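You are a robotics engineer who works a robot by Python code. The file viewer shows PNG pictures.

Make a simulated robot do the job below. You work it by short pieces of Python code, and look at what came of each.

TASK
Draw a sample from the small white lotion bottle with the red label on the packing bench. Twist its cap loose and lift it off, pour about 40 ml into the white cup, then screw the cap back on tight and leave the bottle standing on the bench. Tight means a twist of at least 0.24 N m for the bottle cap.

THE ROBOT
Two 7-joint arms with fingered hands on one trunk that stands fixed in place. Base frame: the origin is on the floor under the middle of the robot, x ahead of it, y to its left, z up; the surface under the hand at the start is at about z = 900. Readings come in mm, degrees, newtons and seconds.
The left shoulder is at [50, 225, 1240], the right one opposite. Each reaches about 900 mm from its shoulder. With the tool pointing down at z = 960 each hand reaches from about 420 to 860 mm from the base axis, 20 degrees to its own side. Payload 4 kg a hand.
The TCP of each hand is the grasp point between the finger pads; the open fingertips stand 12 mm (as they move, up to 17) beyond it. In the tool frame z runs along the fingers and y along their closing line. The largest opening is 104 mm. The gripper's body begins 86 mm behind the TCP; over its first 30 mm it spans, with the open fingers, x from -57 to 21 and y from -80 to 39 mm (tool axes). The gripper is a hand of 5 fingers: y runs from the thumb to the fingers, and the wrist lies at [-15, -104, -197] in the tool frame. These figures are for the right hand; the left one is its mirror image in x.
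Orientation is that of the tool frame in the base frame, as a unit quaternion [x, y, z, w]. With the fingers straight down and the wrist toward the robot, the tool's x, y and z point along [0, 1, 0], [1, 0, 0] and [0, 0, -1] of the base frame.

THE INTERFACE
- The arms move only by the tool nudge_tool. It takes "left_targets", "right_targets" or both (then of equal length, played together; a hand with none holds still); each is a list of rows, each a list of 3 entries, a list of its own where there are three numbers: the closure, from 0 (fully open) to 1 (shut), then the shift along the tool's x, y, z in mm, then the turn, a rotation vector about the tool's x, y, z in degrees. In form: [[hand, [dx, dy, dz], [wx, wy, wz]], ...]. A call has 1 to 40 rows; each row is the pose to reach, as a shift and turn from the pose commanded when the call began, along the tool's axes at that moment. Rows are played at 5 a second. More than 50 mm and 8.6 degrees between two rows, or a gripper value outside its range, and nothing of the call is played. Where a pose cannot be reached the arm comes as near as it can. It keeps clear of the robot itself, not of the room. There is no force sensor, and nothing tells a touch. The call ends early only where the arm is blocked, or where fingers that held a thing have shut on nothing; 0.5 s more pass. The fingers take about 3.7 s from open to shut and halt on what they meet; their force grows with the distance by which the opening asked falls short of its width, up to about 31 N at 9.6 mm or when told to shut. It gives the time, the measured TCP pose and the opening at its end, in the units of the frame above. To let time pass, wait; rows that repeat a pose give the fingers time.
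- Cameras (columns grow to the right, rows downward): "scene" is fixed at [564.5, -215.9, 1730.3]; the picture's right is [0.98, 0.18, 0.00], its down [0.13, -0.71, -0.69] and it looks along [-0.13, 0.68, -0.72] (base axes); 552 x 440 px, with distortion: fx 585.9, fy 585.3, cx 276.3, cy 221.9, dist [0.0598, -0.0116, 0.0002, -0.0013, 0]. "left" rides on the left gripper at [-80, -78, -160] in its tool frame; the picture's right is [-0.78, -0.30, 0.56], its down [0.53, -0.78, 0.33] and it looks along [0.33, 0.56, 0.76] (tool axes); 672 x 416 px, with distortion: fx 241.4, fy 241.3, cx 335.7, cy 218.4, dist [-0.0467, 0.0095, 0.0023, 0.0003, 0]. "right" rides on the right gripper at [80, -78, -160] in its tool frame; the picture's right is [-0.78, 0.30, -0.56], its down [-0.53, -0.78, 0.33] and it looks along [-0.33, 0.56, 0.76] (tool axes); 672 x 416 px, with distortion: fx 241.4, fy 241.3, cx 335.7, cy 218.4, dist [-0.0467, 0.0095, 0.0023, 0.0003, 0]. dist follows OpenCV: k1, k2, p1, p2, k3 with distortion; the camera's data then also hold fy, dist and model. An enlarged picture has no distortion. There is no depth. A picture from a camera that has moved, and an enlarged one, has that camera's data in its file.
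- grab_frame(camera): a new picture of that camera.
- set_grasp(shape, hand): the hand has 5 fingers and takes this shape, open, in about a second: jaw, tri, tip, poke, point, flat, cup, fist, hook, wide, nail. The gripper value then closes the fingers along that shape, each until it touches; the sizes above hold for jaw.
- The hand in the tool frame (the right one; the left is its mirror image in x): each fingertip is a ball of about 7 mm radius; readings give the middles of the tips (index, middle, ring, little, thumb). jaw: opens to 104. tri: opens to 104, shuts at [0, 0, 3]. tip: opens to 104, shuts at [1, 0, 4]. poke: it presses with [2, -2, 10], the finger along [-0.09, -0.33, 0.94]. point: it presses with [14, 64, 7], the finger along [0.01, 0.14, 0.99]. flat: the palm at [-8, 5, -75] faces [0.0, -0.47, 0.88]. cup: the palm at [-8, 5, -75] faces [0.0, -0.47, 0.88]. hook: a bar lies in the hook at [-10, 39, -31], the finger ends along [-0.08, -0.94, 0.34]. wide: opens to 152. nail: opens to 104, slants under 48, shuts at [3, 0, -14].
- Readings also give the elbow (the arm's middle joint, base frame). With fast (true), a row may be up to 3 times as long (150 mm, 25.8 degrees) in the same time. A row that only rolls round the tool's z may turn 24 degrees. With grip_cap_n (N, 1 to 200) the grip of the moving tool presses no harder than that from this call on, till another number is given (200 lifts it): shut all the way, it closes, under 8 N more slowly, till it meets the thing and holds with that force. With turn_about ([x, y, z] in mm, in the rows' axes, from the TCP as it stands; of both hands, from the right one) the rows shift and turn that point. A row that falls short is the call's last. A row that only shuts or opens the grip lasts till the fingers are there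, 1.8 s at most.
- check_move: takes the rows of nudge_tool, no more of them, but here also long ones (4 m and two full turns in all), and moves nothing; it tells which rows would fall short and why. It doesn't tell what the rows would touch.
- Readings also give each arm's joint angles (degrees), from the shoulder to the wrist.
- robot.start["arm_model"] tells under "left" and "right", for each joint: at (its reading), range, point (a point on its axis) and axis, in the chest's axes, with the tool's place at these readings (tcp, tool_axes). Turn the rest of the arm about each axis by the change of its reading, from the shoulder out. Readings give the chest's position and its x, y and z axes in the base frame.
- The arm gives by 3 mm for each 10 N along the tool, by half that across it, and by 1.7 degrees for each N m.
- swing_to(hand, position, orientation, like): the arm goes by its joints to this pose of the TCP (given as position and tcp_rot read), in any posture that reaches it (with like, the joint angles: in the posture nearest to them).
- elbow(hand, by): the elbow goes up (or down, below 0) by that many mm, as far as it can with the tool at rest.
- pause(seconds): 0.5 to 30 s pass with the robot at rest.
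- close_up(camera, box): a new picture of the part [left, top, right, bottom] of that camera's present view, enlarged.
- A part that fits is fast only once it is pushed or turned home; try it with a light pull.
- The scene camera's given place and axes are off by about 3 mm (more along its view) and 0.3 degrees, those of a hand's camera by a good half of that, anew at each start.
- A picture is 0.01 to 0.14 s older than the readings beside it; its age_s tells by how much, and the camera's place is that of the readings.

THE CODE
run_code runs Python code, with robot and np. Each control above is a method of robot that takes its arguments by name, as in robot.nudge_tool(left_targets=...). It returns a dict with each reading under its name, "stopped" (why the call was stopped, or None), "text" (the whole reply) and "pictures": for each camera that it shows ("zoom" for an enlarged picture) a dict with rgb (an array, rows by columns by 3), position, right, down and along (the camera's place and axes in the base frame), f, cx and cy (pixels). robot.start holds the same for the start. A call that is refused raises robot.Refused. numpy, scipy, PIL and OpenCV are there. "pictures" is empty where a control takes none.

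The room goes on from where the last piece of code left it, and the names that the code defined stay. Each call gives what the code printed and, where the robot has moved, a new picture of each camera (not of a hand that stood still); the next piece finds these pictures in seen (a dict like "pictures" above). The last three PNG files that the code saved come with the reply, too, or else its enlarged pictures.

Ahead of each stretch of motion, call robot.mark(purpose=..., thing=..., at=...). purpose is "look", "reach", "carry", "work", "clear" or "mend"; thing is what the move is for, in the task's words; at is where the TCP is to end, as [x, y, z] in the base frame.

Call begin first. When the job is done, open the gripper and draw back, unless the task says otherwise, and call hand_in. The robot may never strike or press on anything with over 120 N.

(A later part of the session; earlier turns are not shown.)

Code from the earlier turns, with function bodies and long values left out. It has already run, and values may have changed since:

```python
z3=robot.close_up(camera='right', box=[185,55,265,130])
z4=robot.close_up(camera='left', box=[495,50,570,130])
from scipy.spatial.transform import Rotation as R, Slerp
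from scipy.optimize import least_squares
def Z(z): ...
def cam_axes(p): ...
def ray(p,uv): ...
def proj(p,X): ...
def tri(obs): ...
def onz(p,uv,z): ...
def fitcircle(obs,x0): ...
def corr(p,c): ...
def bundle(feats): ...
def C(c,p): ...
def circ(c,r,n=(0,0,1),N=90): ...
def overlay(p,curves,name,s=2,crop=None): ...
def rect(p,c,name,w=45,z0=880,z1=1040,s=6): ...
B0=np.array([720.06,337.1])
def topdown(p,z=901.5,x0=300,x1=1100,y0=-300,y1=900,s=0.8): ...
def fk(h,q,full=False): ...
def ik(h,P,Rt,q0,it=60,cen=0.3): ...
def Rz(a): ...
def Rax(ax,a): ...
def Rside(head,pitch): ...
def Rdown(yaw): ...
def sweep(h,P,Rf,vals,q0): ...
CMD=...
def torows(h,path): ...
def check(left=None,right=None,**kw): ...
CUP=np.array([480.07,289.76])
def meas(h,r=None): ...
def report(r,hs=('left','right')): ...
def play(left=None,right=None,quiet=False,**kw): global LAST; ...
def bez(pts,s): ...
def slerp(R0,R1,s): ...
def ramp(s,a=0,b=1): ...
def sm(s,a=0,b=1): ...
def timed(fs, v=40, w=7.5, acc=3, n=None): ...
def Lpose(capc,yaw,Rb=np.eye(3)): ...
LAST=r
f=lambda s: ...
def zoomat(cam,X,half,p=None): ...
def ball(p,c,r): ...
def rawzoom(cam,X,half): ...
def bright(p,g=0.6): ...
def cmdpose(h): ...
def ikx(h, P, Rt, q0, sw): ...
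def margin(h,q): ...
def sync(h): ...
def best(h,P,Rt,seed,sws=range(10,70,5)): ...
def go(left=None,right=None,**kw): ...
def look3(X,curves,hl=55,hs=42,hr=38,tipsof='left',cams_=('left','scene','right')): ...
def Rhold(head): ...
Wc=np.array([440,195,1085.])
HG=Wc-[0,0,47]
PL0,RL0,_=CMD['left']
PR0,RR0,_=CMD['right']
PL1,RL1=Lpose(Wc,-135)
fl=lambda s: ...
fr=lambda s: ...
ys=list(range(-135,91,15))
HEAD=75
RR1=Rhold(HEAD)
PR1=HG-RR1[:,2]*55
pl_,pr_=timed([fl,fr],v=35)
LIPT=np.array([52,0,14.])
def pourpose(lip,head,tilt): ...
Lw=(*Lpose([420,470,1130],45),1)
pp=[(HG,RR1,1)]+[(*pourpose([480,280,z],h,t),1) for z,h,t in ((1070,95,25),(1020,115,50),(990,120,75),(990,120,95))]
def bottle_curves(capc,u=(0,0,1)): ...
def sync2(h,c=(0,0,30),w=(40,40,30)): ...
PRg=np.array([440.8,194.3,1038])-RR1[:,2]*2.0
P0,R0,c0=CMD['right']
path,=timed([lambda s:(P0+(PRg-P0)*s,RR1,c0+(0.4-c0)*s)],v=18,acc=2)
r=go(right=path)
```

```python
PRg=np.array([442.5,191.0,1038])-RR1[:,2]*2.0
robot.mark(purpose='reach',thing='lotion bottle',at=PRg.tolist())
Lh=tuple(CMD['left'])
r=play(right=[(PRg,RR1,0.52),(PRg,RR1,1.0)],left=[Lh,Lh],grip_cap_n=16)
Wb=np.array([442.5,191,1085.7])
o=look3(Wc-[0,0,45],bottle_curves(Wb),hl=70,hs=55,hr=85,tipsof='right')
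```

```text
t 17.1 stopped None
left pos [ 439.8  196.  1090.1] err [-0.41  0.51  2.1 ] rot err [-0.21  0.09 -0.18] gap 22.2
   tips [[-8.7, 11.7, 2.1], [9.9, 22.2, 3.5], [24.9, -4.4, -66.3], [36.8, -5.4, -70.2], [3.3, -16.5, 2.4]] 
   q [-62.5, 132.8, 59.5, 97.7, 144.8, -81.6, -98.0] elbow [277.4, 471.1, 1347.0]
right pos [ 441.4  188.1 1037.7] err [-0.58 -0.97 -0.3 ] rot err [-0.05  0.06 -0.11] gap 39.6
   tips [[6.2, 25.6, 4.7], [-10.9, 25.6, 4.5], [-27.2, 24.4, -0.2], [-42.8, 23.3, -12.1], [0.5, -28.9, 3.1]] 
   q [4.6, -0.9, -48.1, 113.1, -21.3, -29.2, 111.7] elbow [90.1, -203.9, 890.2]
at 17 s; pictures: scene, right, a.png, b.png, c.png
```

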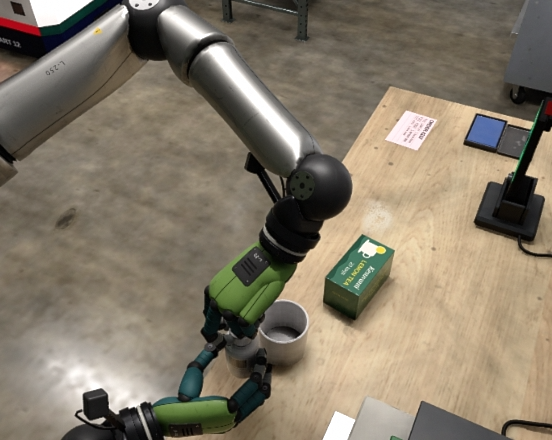

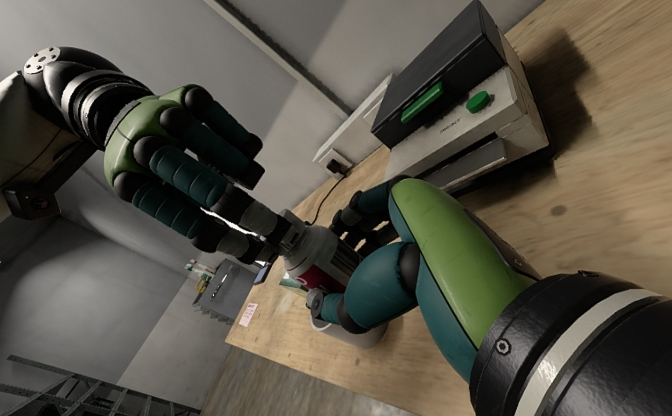

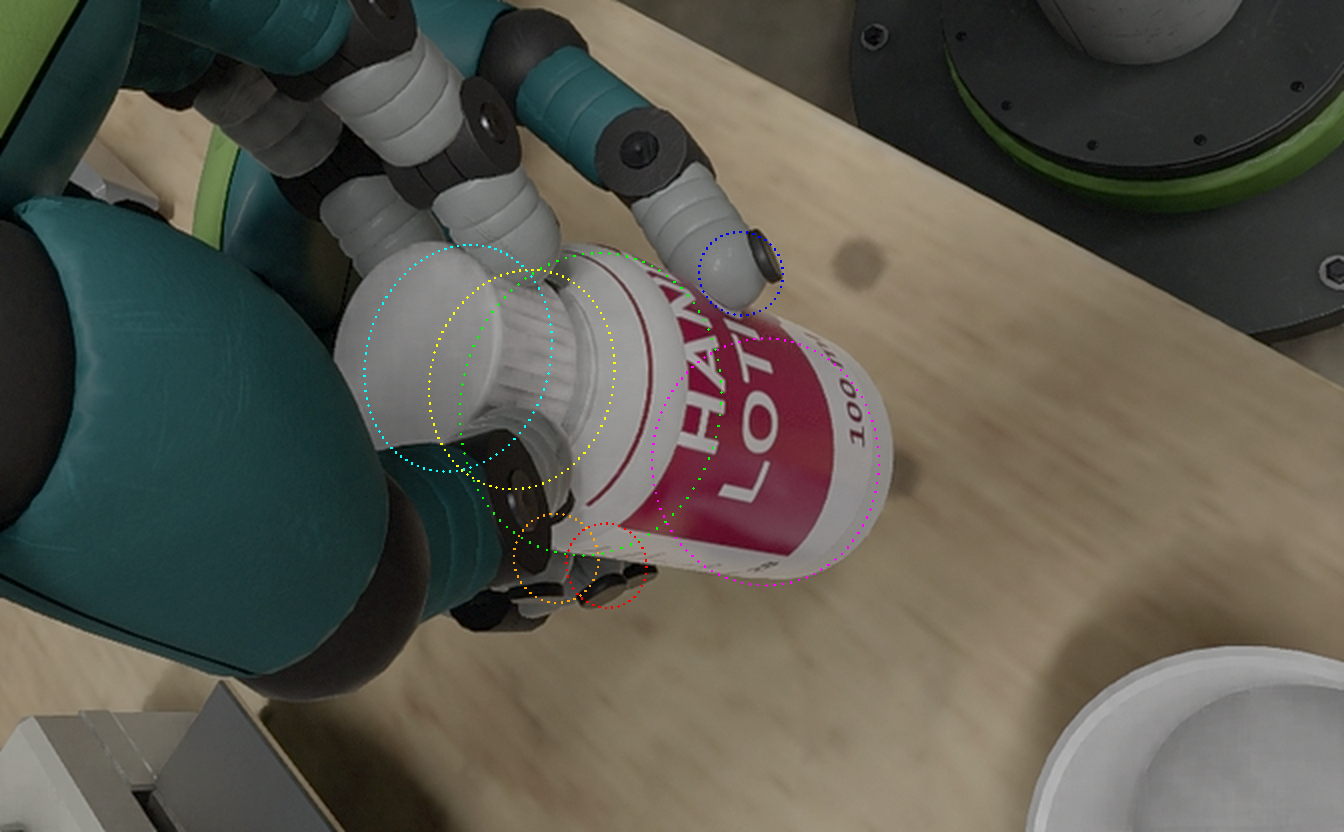

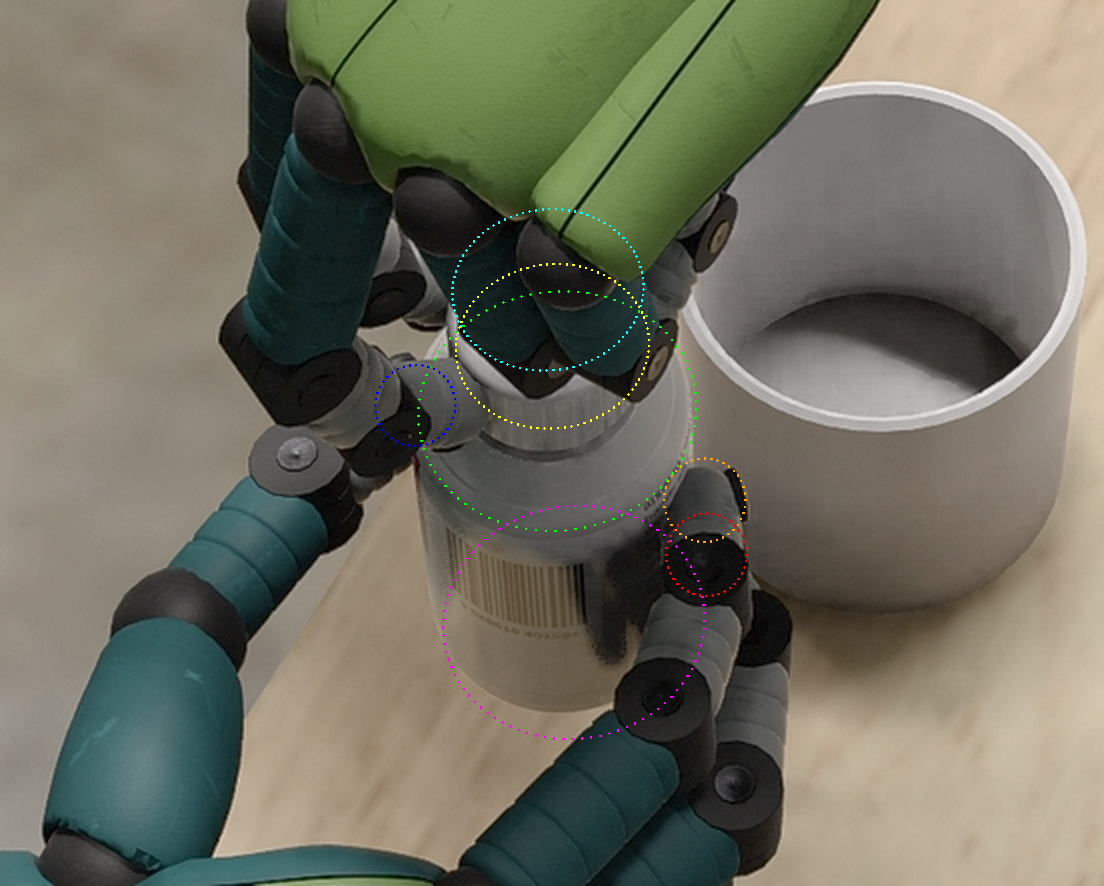

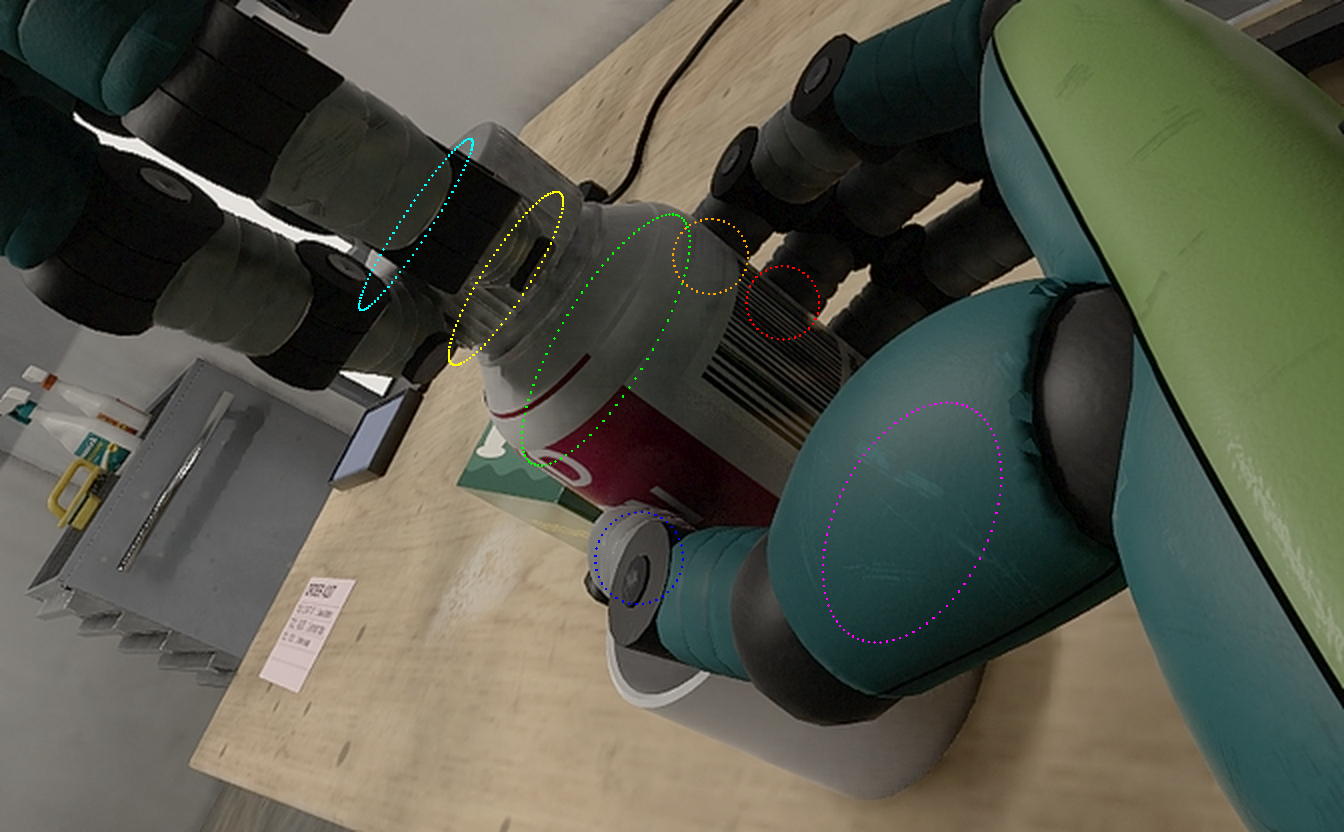

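```python
robot.mark(purpose='mend',thing='cap of the lotion bottle',at=CMD['left'][0].tolist())
P0,R0,_=CMD['left']
r=play(left=[(P0+R0@[3,1,0],R0,0.7),(P0+R0@[7.5,2,0],R0,0.5)]); report(r,['right'])
o=look3(Wc-[0,0,35],[],hl=60,hs=50,hr=65,tipsof='left')
```

```text
t 18.0 stopped None
left pos [ 442.8  188.1 1088.5] err [-1.3  -0.68  0.5 ] rot err [-0.17  0.19 -0.18] gap 29.7
   tips [[-9.0, 15.2, 1.5], [10.1, 26.2, 4.7], [24.6, -5.2, -65.1], [36.8, -5.4, -70.2], [3.2, -21.5, 2.0]] 
   q [-63.0, 134.1, 59.7, 96.9, 145.1, -81.3, -97.8] elbow [281.7, 466.8, 1348.3]
t 18.0 stopped None
right pos [ 443.   187.1 1038.5] err [ 1.02 -1.97  0.5 ] rot err [-0.08  0.24 -0.17] gap 38.3
   tips [[5.1, 26.9, 5.1], [-12.5, 26.1, 4.1], [-27.3, 22.2, -0.5], [-42.3, 21.7, -12.1], [1.5, -27.2, 2.3]] 
   q [4.6, -0.8, -48.0, 113.1, -21.2, -29.2, 111.8] elbow [90.1, -203.9, 890.2]
at 18 s; pictures: scene, left, a.png, b.png, c.png
```

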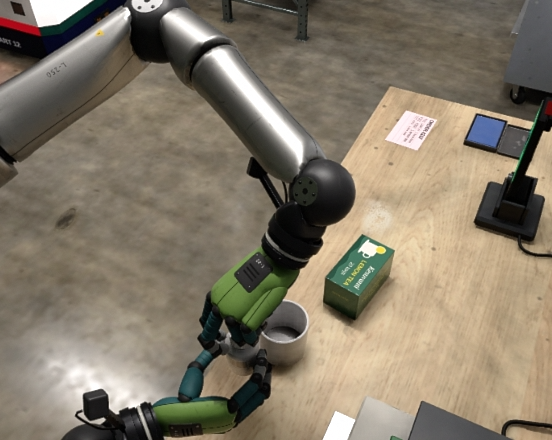

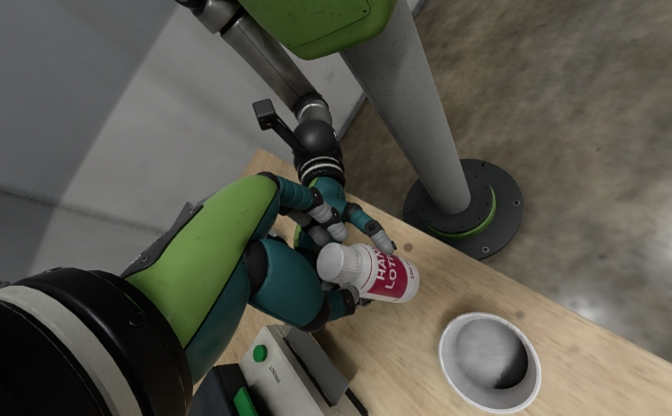

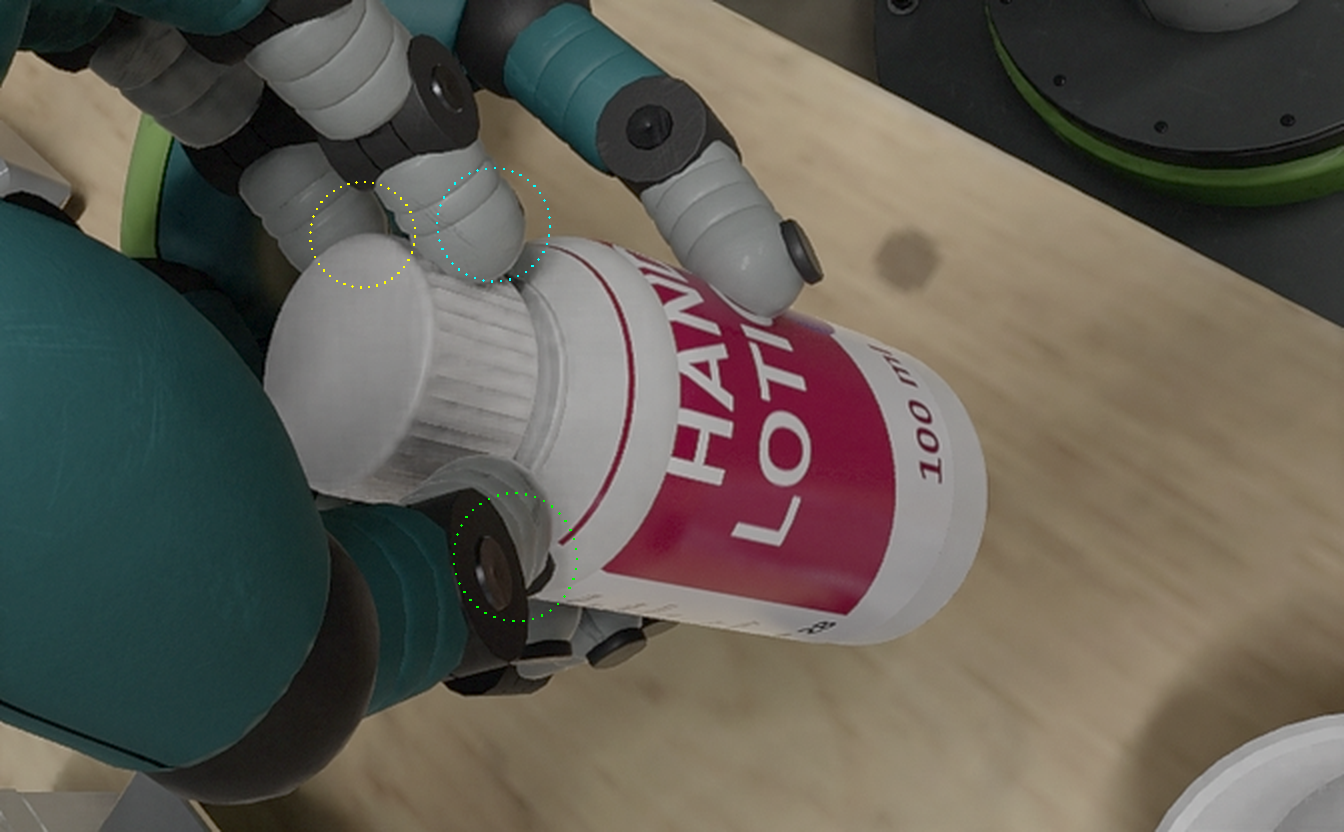

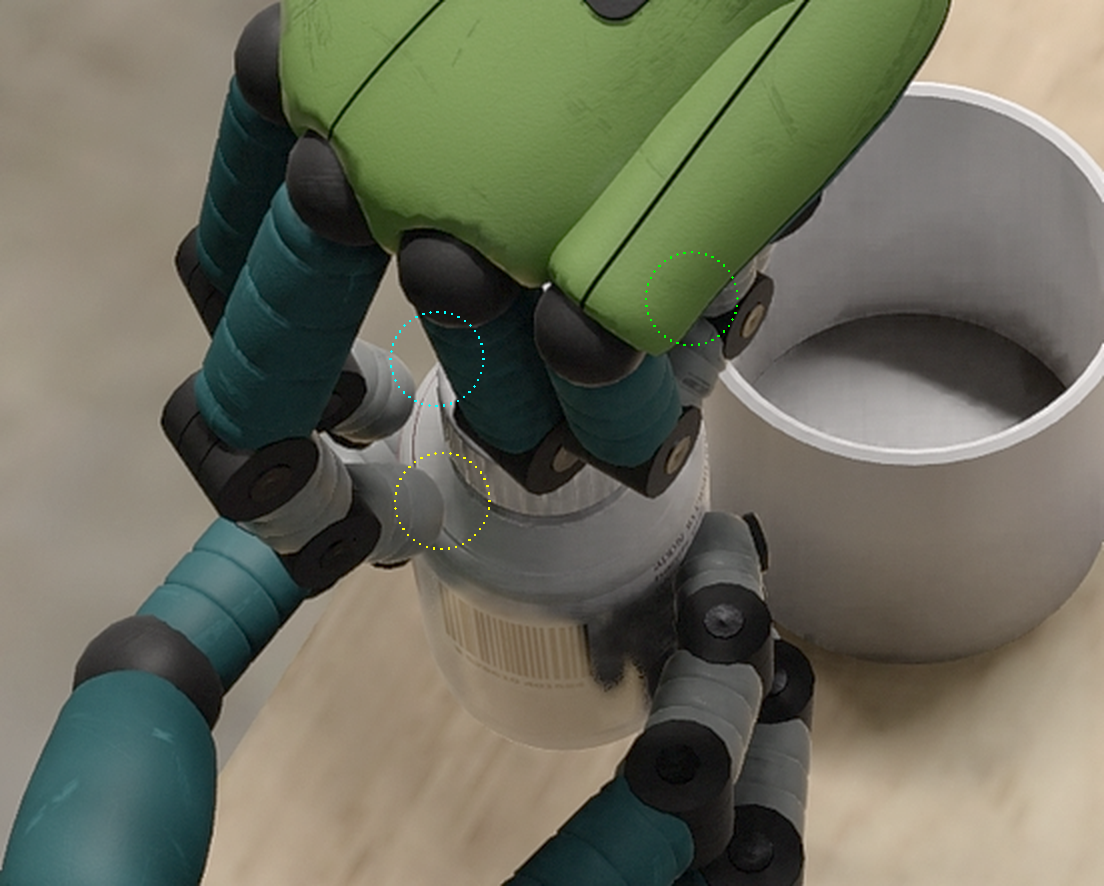

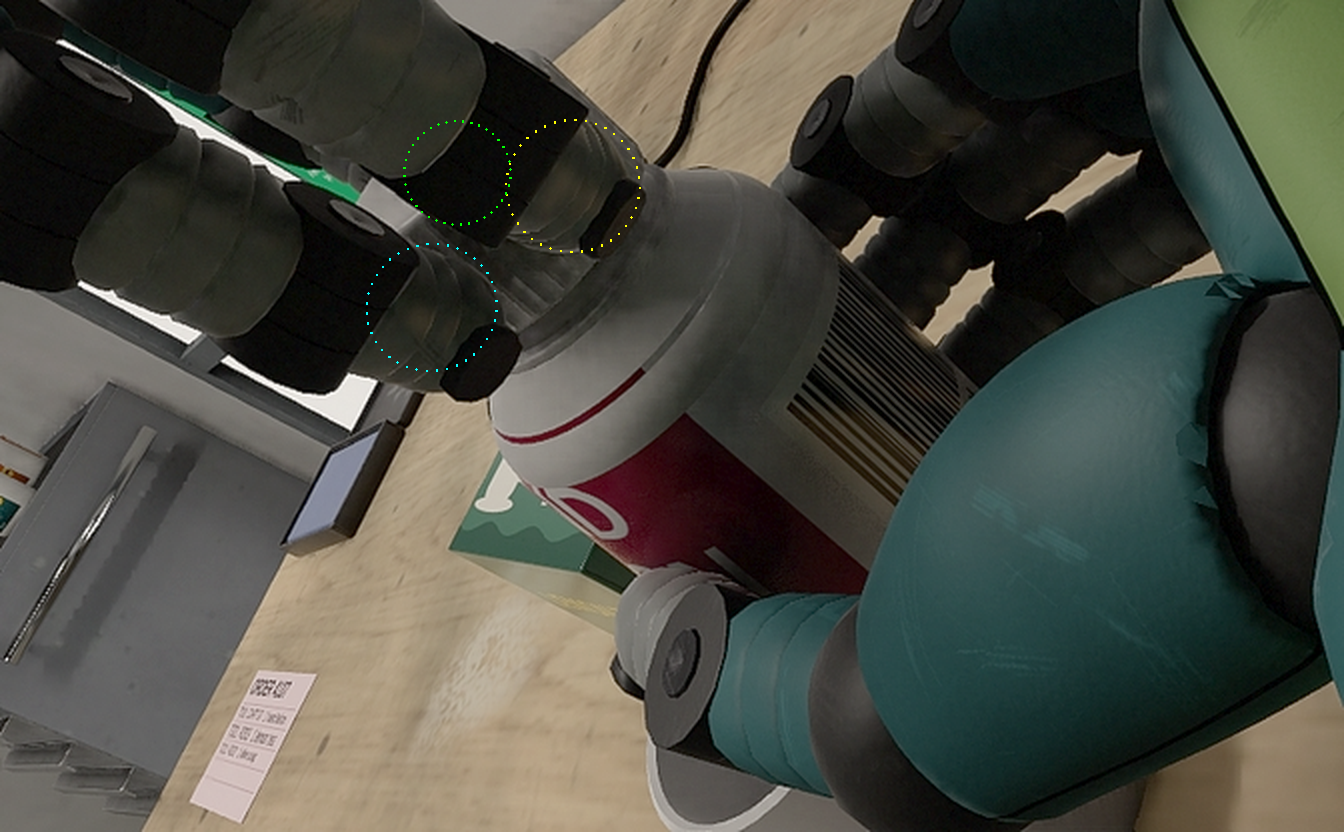

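```python
h2=lambda uv:(np.array(uv,float)-.5)/2
O=np.array([*B0,1000.])
FE={}
for k,a,b in (('F1',(678,660),(500,586)),('F2',(706,447),(544,383)),('F3',(705,409),(564,354))):
    X,e=tri([(C('left',Z(z4)),h2(a)),(C('right',Z(z3)),h2(b))]); FE[k]=X-O
    print(k,X-O,np.hypot(*(X-O)[:2]),np.degrees(np.arctan2((X-O)[1],(X-O)[0])),e)
def raycirc(o,d,c,u,r):
    pts=circ(c,r,u,N=180); w=pts-o; dist=np.linalg.norm(np.cross(w,d),axis=1); i=dist[:-1].argmin()
    t=pts[i+1]-pts[i-1 if i else -2]; n=np.cross(t,d); n/=np.linalg.norm(n); return w[i]@n
CIRC={'top':(8.3,15.3),'capb':(-8,15.7),'bot':(-96.3,22.6),'red':(FE['F3'][2],np.hypot(*FE['F3'][:2]))}
def fitbottle(obs,x0,free=('left','right'),sg=1.0):
    def res(x):
        c=x[:3]; Rb=R.from_rotvec(np.radians([x[3],x[4],0])).as_matrix(); u=Rb[:,2]; r=[]
        for j,(cam,(raw,items)) in enumerate(obs.items()):
            p=C(cam,raw); sh=x[6+2*j:8+2*j]; p=corr(p,np.r_[sh,0,0,0,0]); r+=list(sh*0.2/(sg if cam in free else .05))
            for k,uvs in items.items():
                for uv in uvs:
                    o_,d=ray(p,h2(uv))
                    if k in CIRC: r.append(raycirc(o_,d,c+u*CIRC[k][0],u,CIRC[k][1]))
                    elif k in ('sil','csil'):
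                        n=np.cross(u,d); r.append(abs((c-o_)@n)/np.linalg.norm(n)-(23 if k=='sil' else 15.7))
                    else:
                        X=c+Rb@Rz(x[5])@FE[k]; e=(X-o_)-d*((X-o_)@d); r+=[e@p['right'],e@p['down']]
        r.append((x[5]-x0[5])*1e-4)
        return r
    s=least_squares(res,np.r_[x0,np.zeros(2*len(obs))],diff_step=None)
    x=s.x; u=R.from_rotvec(np.radians([x[3],x[4],0])).as_matrix()[:,2]
    print('cap middle',x[:3],'tilt xy',x[3:5],'spin',round(x[5],1),'u',u.round(3),'cam shifts',x[6:],'\nres',np.round(s.fun,1))
    return x[:3],u,x[5]
obs={'left':(o['left'],{'top':[(372,234),(265,375),(434,330)],'F1':[(848,614)],'F2':[(604,569)],'F3':[(560,543)],'sil':[(640,255),(905,347),(560,604),(840,644)],'bot':[(987,490),(950,598),(960,395)],'red':[(632,380),(590,270),(600,495)]}),
'scene':(o['scene'],{'bot':[(565,750),(470,712)],'sil':[(420,600),(436,665),(708,460)],'capb':[(545,517),(615,494),(470,480)]}),
'right':(o['right'],{'sil':[(860,268),(965,375),(540,503),(625,570)],'red':[(643,369),(505,438),(560,430)]})}
cB,uB,sB=fitbottle(obs,[444,186,1086,8,0,-150])
print(robot.grab_frame(camera='left')['text'])
print('in right tool',CMD['right'][1].T@(cB-CMD['right'][0]),CMD['right'][1].T@uB)
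```

```text
F1 [-23.2   -1.37 -76.31] 23.24362621854588 -176.62825417400373 [0.01 0.01]
F2 [-22.73  -1.41 -25.68] 22.777540956445087 -176.44048820791818 [0.17 0.17]
F3 [-20.11  -1.25 -19.77] 20.145658639174734 -176.43739264505194 [0.02 0.02]
cap middle [ 445.52  178.69 1090.63] tilt xy [12.07  3.59] spin -134.2 u [ 0.06 -0.21  0.98] cam shifts [-1.24 -2.55 -0.01 -0.01 -2.32 -4.87] 
res [-0.2 -0.5 -0.4 -0.4 -0.2 -0.4 -0.   0.1  0.   0.5  0.1 -0.   0.5  0.3
  0.1  0.3  0.3  0.6 -0.3 -0.3 -0.5 -0.  -0.   0.8  0.4  0.1 -0.8 -0.2
 -0.2 -0.4 -0.4 -0.5 -1.   0.4  0.7  0.5  0.2 -0.2  0.4  0.2  0. ]
taken
in right tool [52.63  6.1  -9.11] [ 0.98  0.11 -0.19]
at 18 s; pictures: none, as the robot has not moved
```

```python
o=look3(Wc-[0,0,35],bottle_curves(cB,uB),hl=60,hs=50,hr=65,tipsof=None)
print(check(left=[tuple(CMD['left'])],right=[tuple(CMD['right'])])['text'])
```

```text
every row is in reach
left fingertips at the last pose, as now bent (base frame): [[415.0, 172.0, 1085.0], [425.0, 157.0, 1085.0], [466.0, 175.0, 1150.0], [476.0, 167.0, 1156.0], [467.0, 210.0, 1086.0]]
right fingertips at the last pose, as now bent (base frame): [[468.0, 186.0, 1044.0], [468.0, 186.0, 1027.0], [464.0, 183.0, 1011.0], [460.0, 172.0, 996.0], [415.0, 199.0, 1038.0]]
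at 18 s; pictures: scene, a.png, b.png, c.png
```

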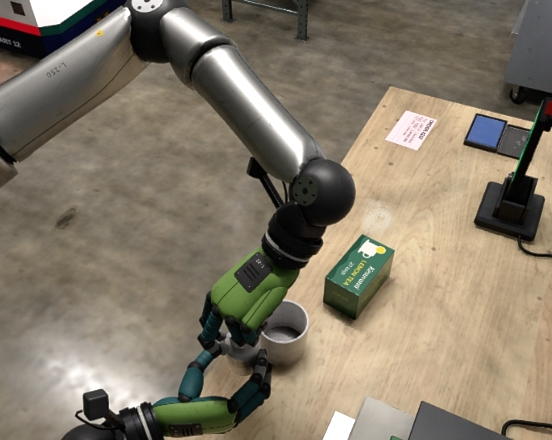

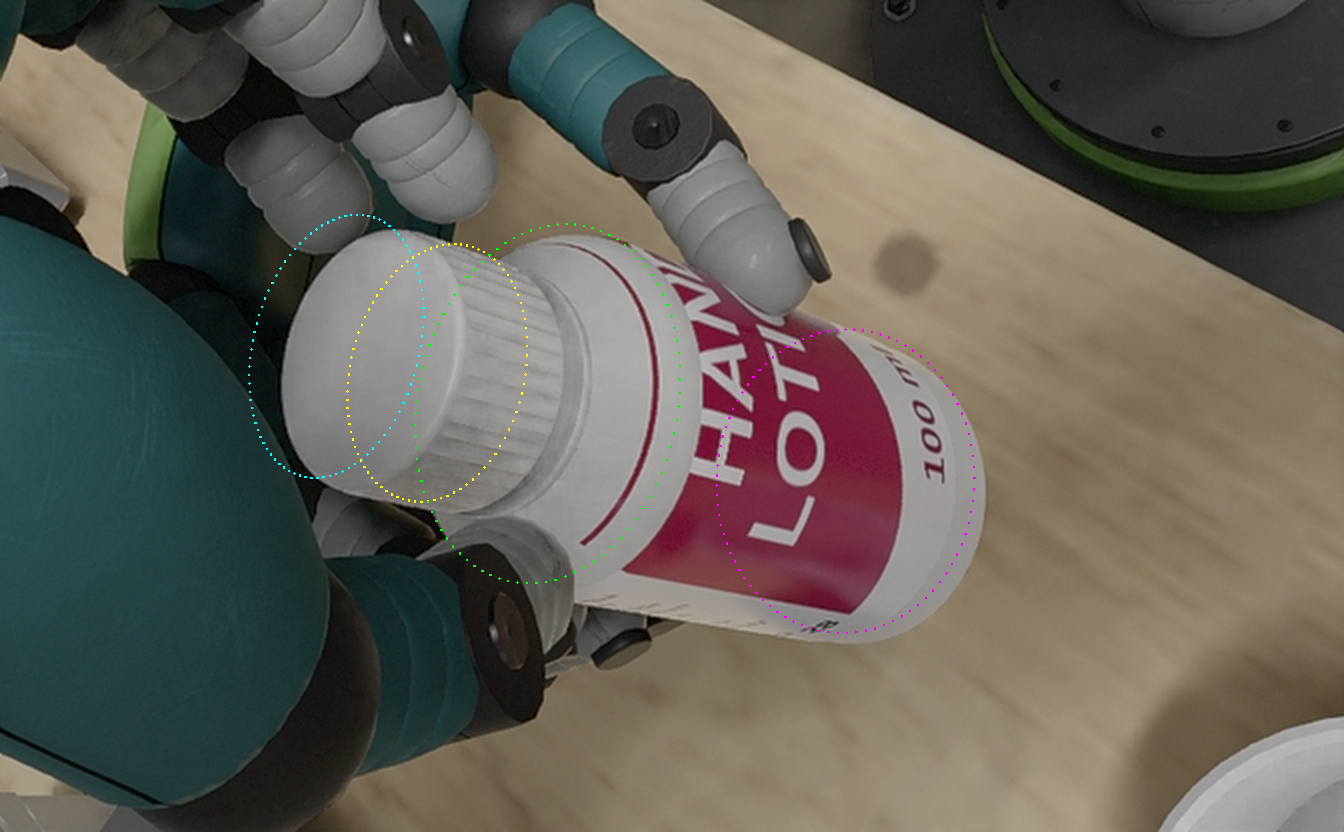

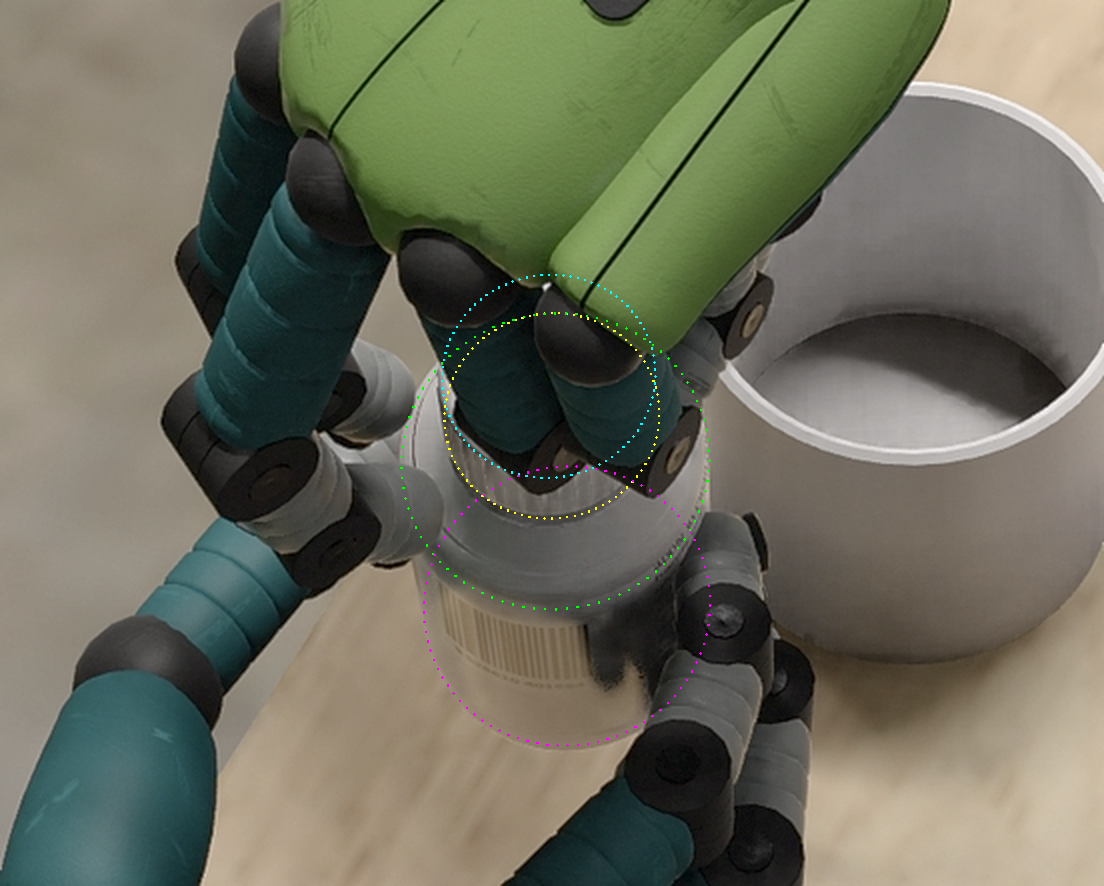

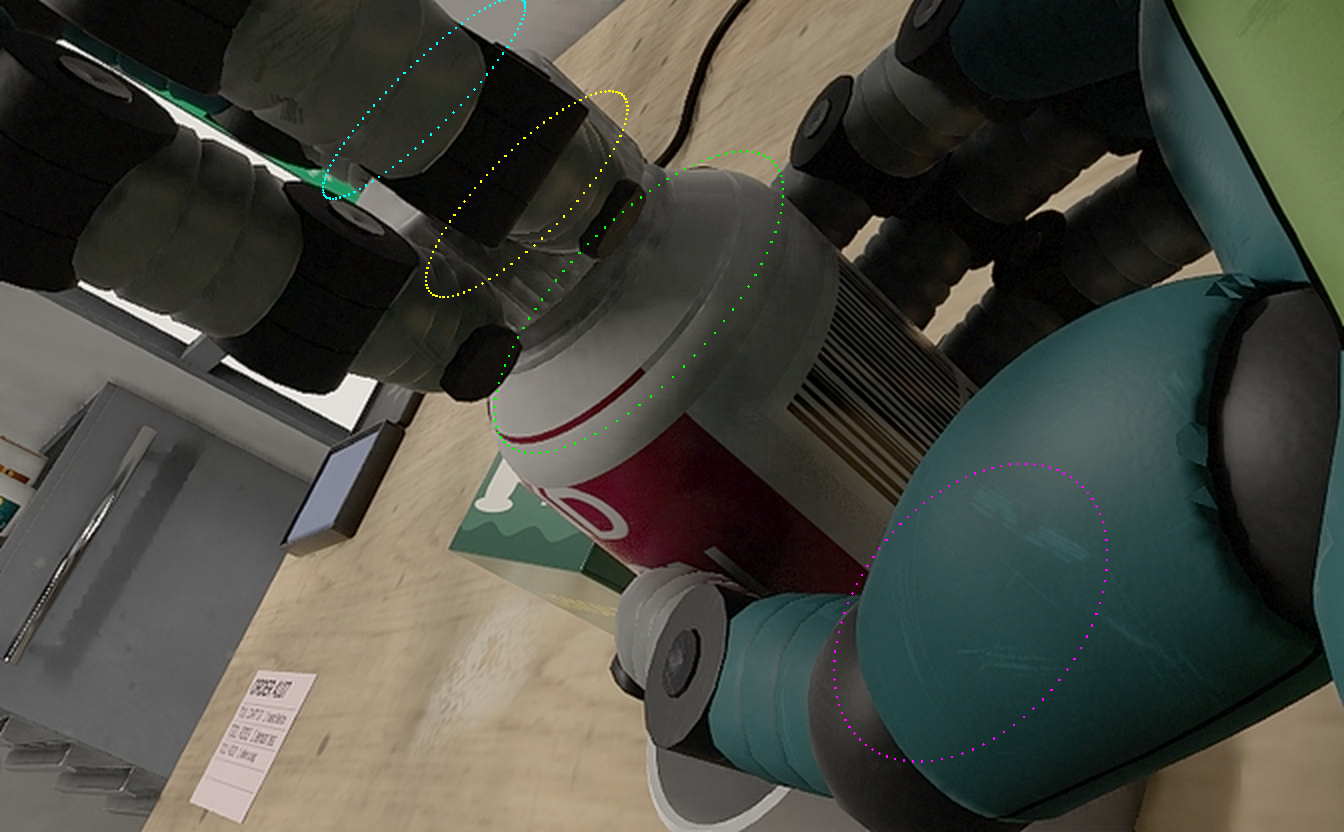

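```python
obs={'left':(o['left'],{'top':[(395,230),(282,385),(462,335),(345,493)],'F1':[(851,613)],'F2':[(623,571)],'F3':[(582,545)],'sil':[(660,256),(900,346),(600,609),(830,641)],'bot':[(985,490),(950,595),(960,395)],'red':[(657,385),(610,268),(625,495)],'capb':[(564,360),(520,482)]}),
'scene':(o['scene'],{'bot':[(565,750),(470,712)],'sil':[(420,600),(436,665),(708,460)],'capb':[(545,517),(615,494),(470,480)]}),
'right':(o['right'],{'sil':[(860,268),(965,375),(540,503),(625,570)],'red':[(643,369),(505,438),(560,430)],'capb':[(560,300)],'csil':[(590,97)]})}
cB,uB,sB=fitbottle(obs,[444,186,1086,8,0,-135])
print('in right tool',CMD['right'][1].T@(cB-CMD['right'][0]),CMD['right'][1].T@uB)
print('in left tool',CMD['left'][1].T@(cB-CMD['left'][0]),CMD['left'][1].T@uB)
cupL=rawzoom('left',[*CUP,950],58)
overlay(C('left',cupL),[circ([*CUP,971],40),circ([*CUP,971],37),circ([*CUP,904.7],34.7)],'a.png')
```

```text
cap middle [ 444.84  181.24 1087.53] tilt xy [10.92  3.19] spin -135.1 u [ 0.06 -0.19  0.98] cam shifts [-0.16 -1.05 -0.01 -0.   -0.97 -2.42] 
res [-0.  -0.2  0.   0.  -0.1  0.1 -0.1  0.1 -0.2 -0.2  0.1 -0.2  0.2  0.5
  0.6  0.1 -0.6 -0.3  0.3  0.2  0.  -0.   0.2  0.  -0.  -0.  -0.2 -0.2
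  0.3 -0.6 -0.2  0.4  0.   0.  -0.2 -0.5  0.6  0.4  0.5  0.5 -0.4  0.1
 -0.3  0.6 -0.1 -0. ]
in right tool [49.53  4.78 -6.83] [ 0.98  0.1  -0.17]
in left tool [5.85 4.81 0.47] [ 0.17  0.09 -0.98]
at 18 s; pictures: a.png
```

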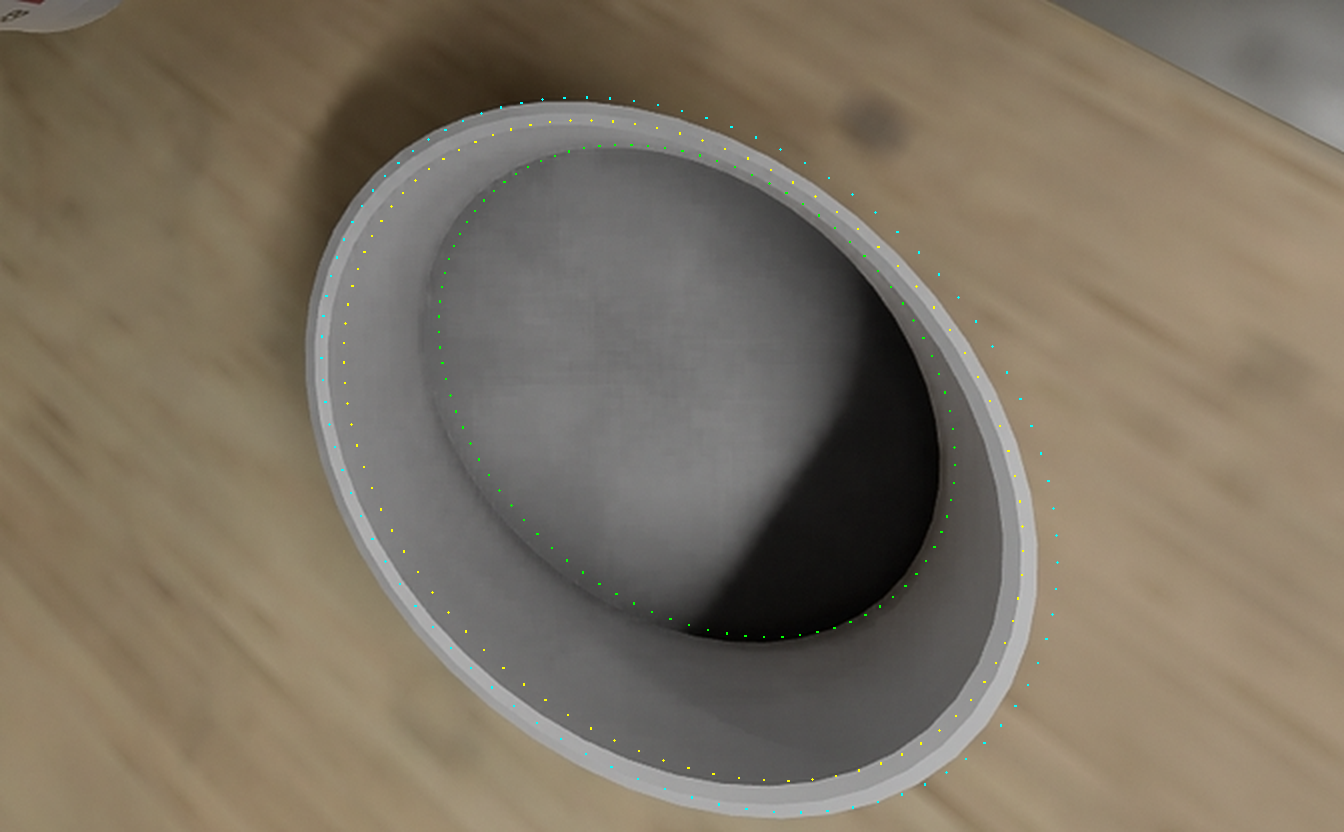

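```python
def tipsnow(h,n=10):
    key=h+' fingertips at the last pose, as now bent (base frame)'
    R0=CMD[h][1]; est=[]; rng=np.random.default_rng(0)
    for i in range(n):
        d=(np.array([i,(3*i)%n,(7*i)%n])+.5)/n-.5
        r=robot.check_move(**{h+'_targets':[[CMD[h][2],(R0.T@d).tolist(),[0,0,0]]]})
        est.append(np.array(r[key])-d)
    return np.mean(est,0)
TL=tipsnow('left'); TR=tipsnow('right')
print(TL,(TL-CMD['left'][0])@CMD['left'][1]); print(TR,(TR-CMD['right'][0])@CMD['right'][1])
pl=corr(C('left',o['left']),np.array([-.16,-1.05,0,0,0,0])); ps=C('scene',o['scene']); pr=corr(C('right',o['right']),np.array([-.97,-2.42,0,0,0,0]))
for i,a,b,c in ((0,(443,169),(368,392),(452,330)),(1,(320,202),(397,511),(570,190))):
    X,e=tri([(pl,h2(a)),(ps,h2(b))]); print(X-TL[i],e)
    X,e=tri([(pl,h2(a)),(ps,h2(b)),(pr,h2(c))]); print(X-TL[i],e)
X,e=tri([(pl,h2((762,266))),(pr,h2((676,630)))]); print('right thumb',X-TR[4],e)
```

```text
[[ 414.5  171.5 1085. ]
 [ 425.2  156.6 1085. ]
 [ 466.4  175.2 1149.9]
 [ 475.5  167.5 1155.9]
 [ 466.9  209.8 1085.9]] [[ -8.71  33.15   3.  ]
 [  9.39  36.12   3.  ]
 [ 25.37  -6.17 -61.9 ]
 [ 37.25  -7.16 -67.9 ]
 [  1.26 -30.99   2.1 ]]
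[[ 468.2  186.1 1043.9]
 [ 468.2  186.1 1026.9]
 [ 464.2  183.1 1010.9]
 [ 460.2  171.7  995.9]
 [ 414.8  199.5 1037.9]] [[  5.9   26.09   3.92]
 [-11.1   26.09   3.92]
 [-27.1   23.01  -0.01]
 [-42.1   22.09 -12.06]
 [ -0.1  -28.96   3.04]]
[5.36 3.91 4.09] [0.86 0.86]
[5.44 3.64 3.47] [0.7  1.17 0.63]
[3.14 0.93 3.04] [0.63 0.63]
[3.12 0.79 2.58] [0.63 0.76 0.35]
right thumb [ 1.27 -1.91  5.41] [0.18 0.18]
at 18 s; pictures: scene
```

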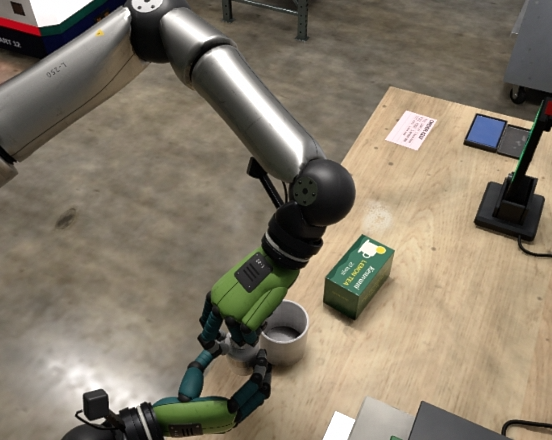

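```python
def align(u,v=(0,0,1)):
    v=np.array(v,float); a=np.cross(u,v); return R.from_rotvec(a/np.linalg.norm(a)*np.arctan2(np.linalg.norm(a),u@v)).as_matrix()
P0,R0,_=CMD['right']; c0=np.array([443,182,1083.]); dR=align(uB); dT=np.array([1.8,7.8,0.5])
f=lambda s:(c0+dT*s+slerp(np.eye(3),dR,s)@(P0-c0),slerp(np.eye(3),dR,s)@R0,1.0)
path,=timed([f],v=8,w=4,acc=1)
robot.mark(purpose='mend',thing='lotion bottle',at=path[-1][0].tolist())
r=go(right=path,grip_cap_n=20); report(r,['left'])
import time; time.sleep(1.5)
Wb=cB+dT
o=look3(Wb-[0,0,35],bottle_curves(Wb),hl=60,hs=50,hr=65,tipsof='left')
```

```text
t 19.5 stopped None
right pos [ 444.9  188.5 1037.4] err [-1.41  0.29 -0.59] rot err [-0.06  0.17 -0.09] gap 36.6
   tips [[4.6, 25.6, 3.9], [-11.8, 25.9, 4.6], [-28.1, 23.2, -0.3], [-42.3, 21.7, -12.1], [0.2, -29.1, 2.8]] 
   q [10.1, 1.3, -51.0, 115.0, -19.8, -38.5, 105.1] elbow [121.2, -218.7, 899.4]
t 19.5 stopped None
left pos [ 443.3  187.6 1088.7] err [-0.8  -1.18  0.7 ] rot err [-0.21  0.09 -0.03] gap 52.1
   tips [[-9.3, 32.4, 3.5], [8.8, 33.2, 4.5], [25.4, -6.5, -55.0], [37.3, -7.5, -61.3], [-0.1, -34.3, 3.4]] 
   q [-63.0, 134.1, 59.8, 96.8, 145.1, -81.2, -97.8] elbow [282.9, 464.8, 1348.3]
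at 19 s; pictures: scene, right, left, a.png, b.png, c.png
```

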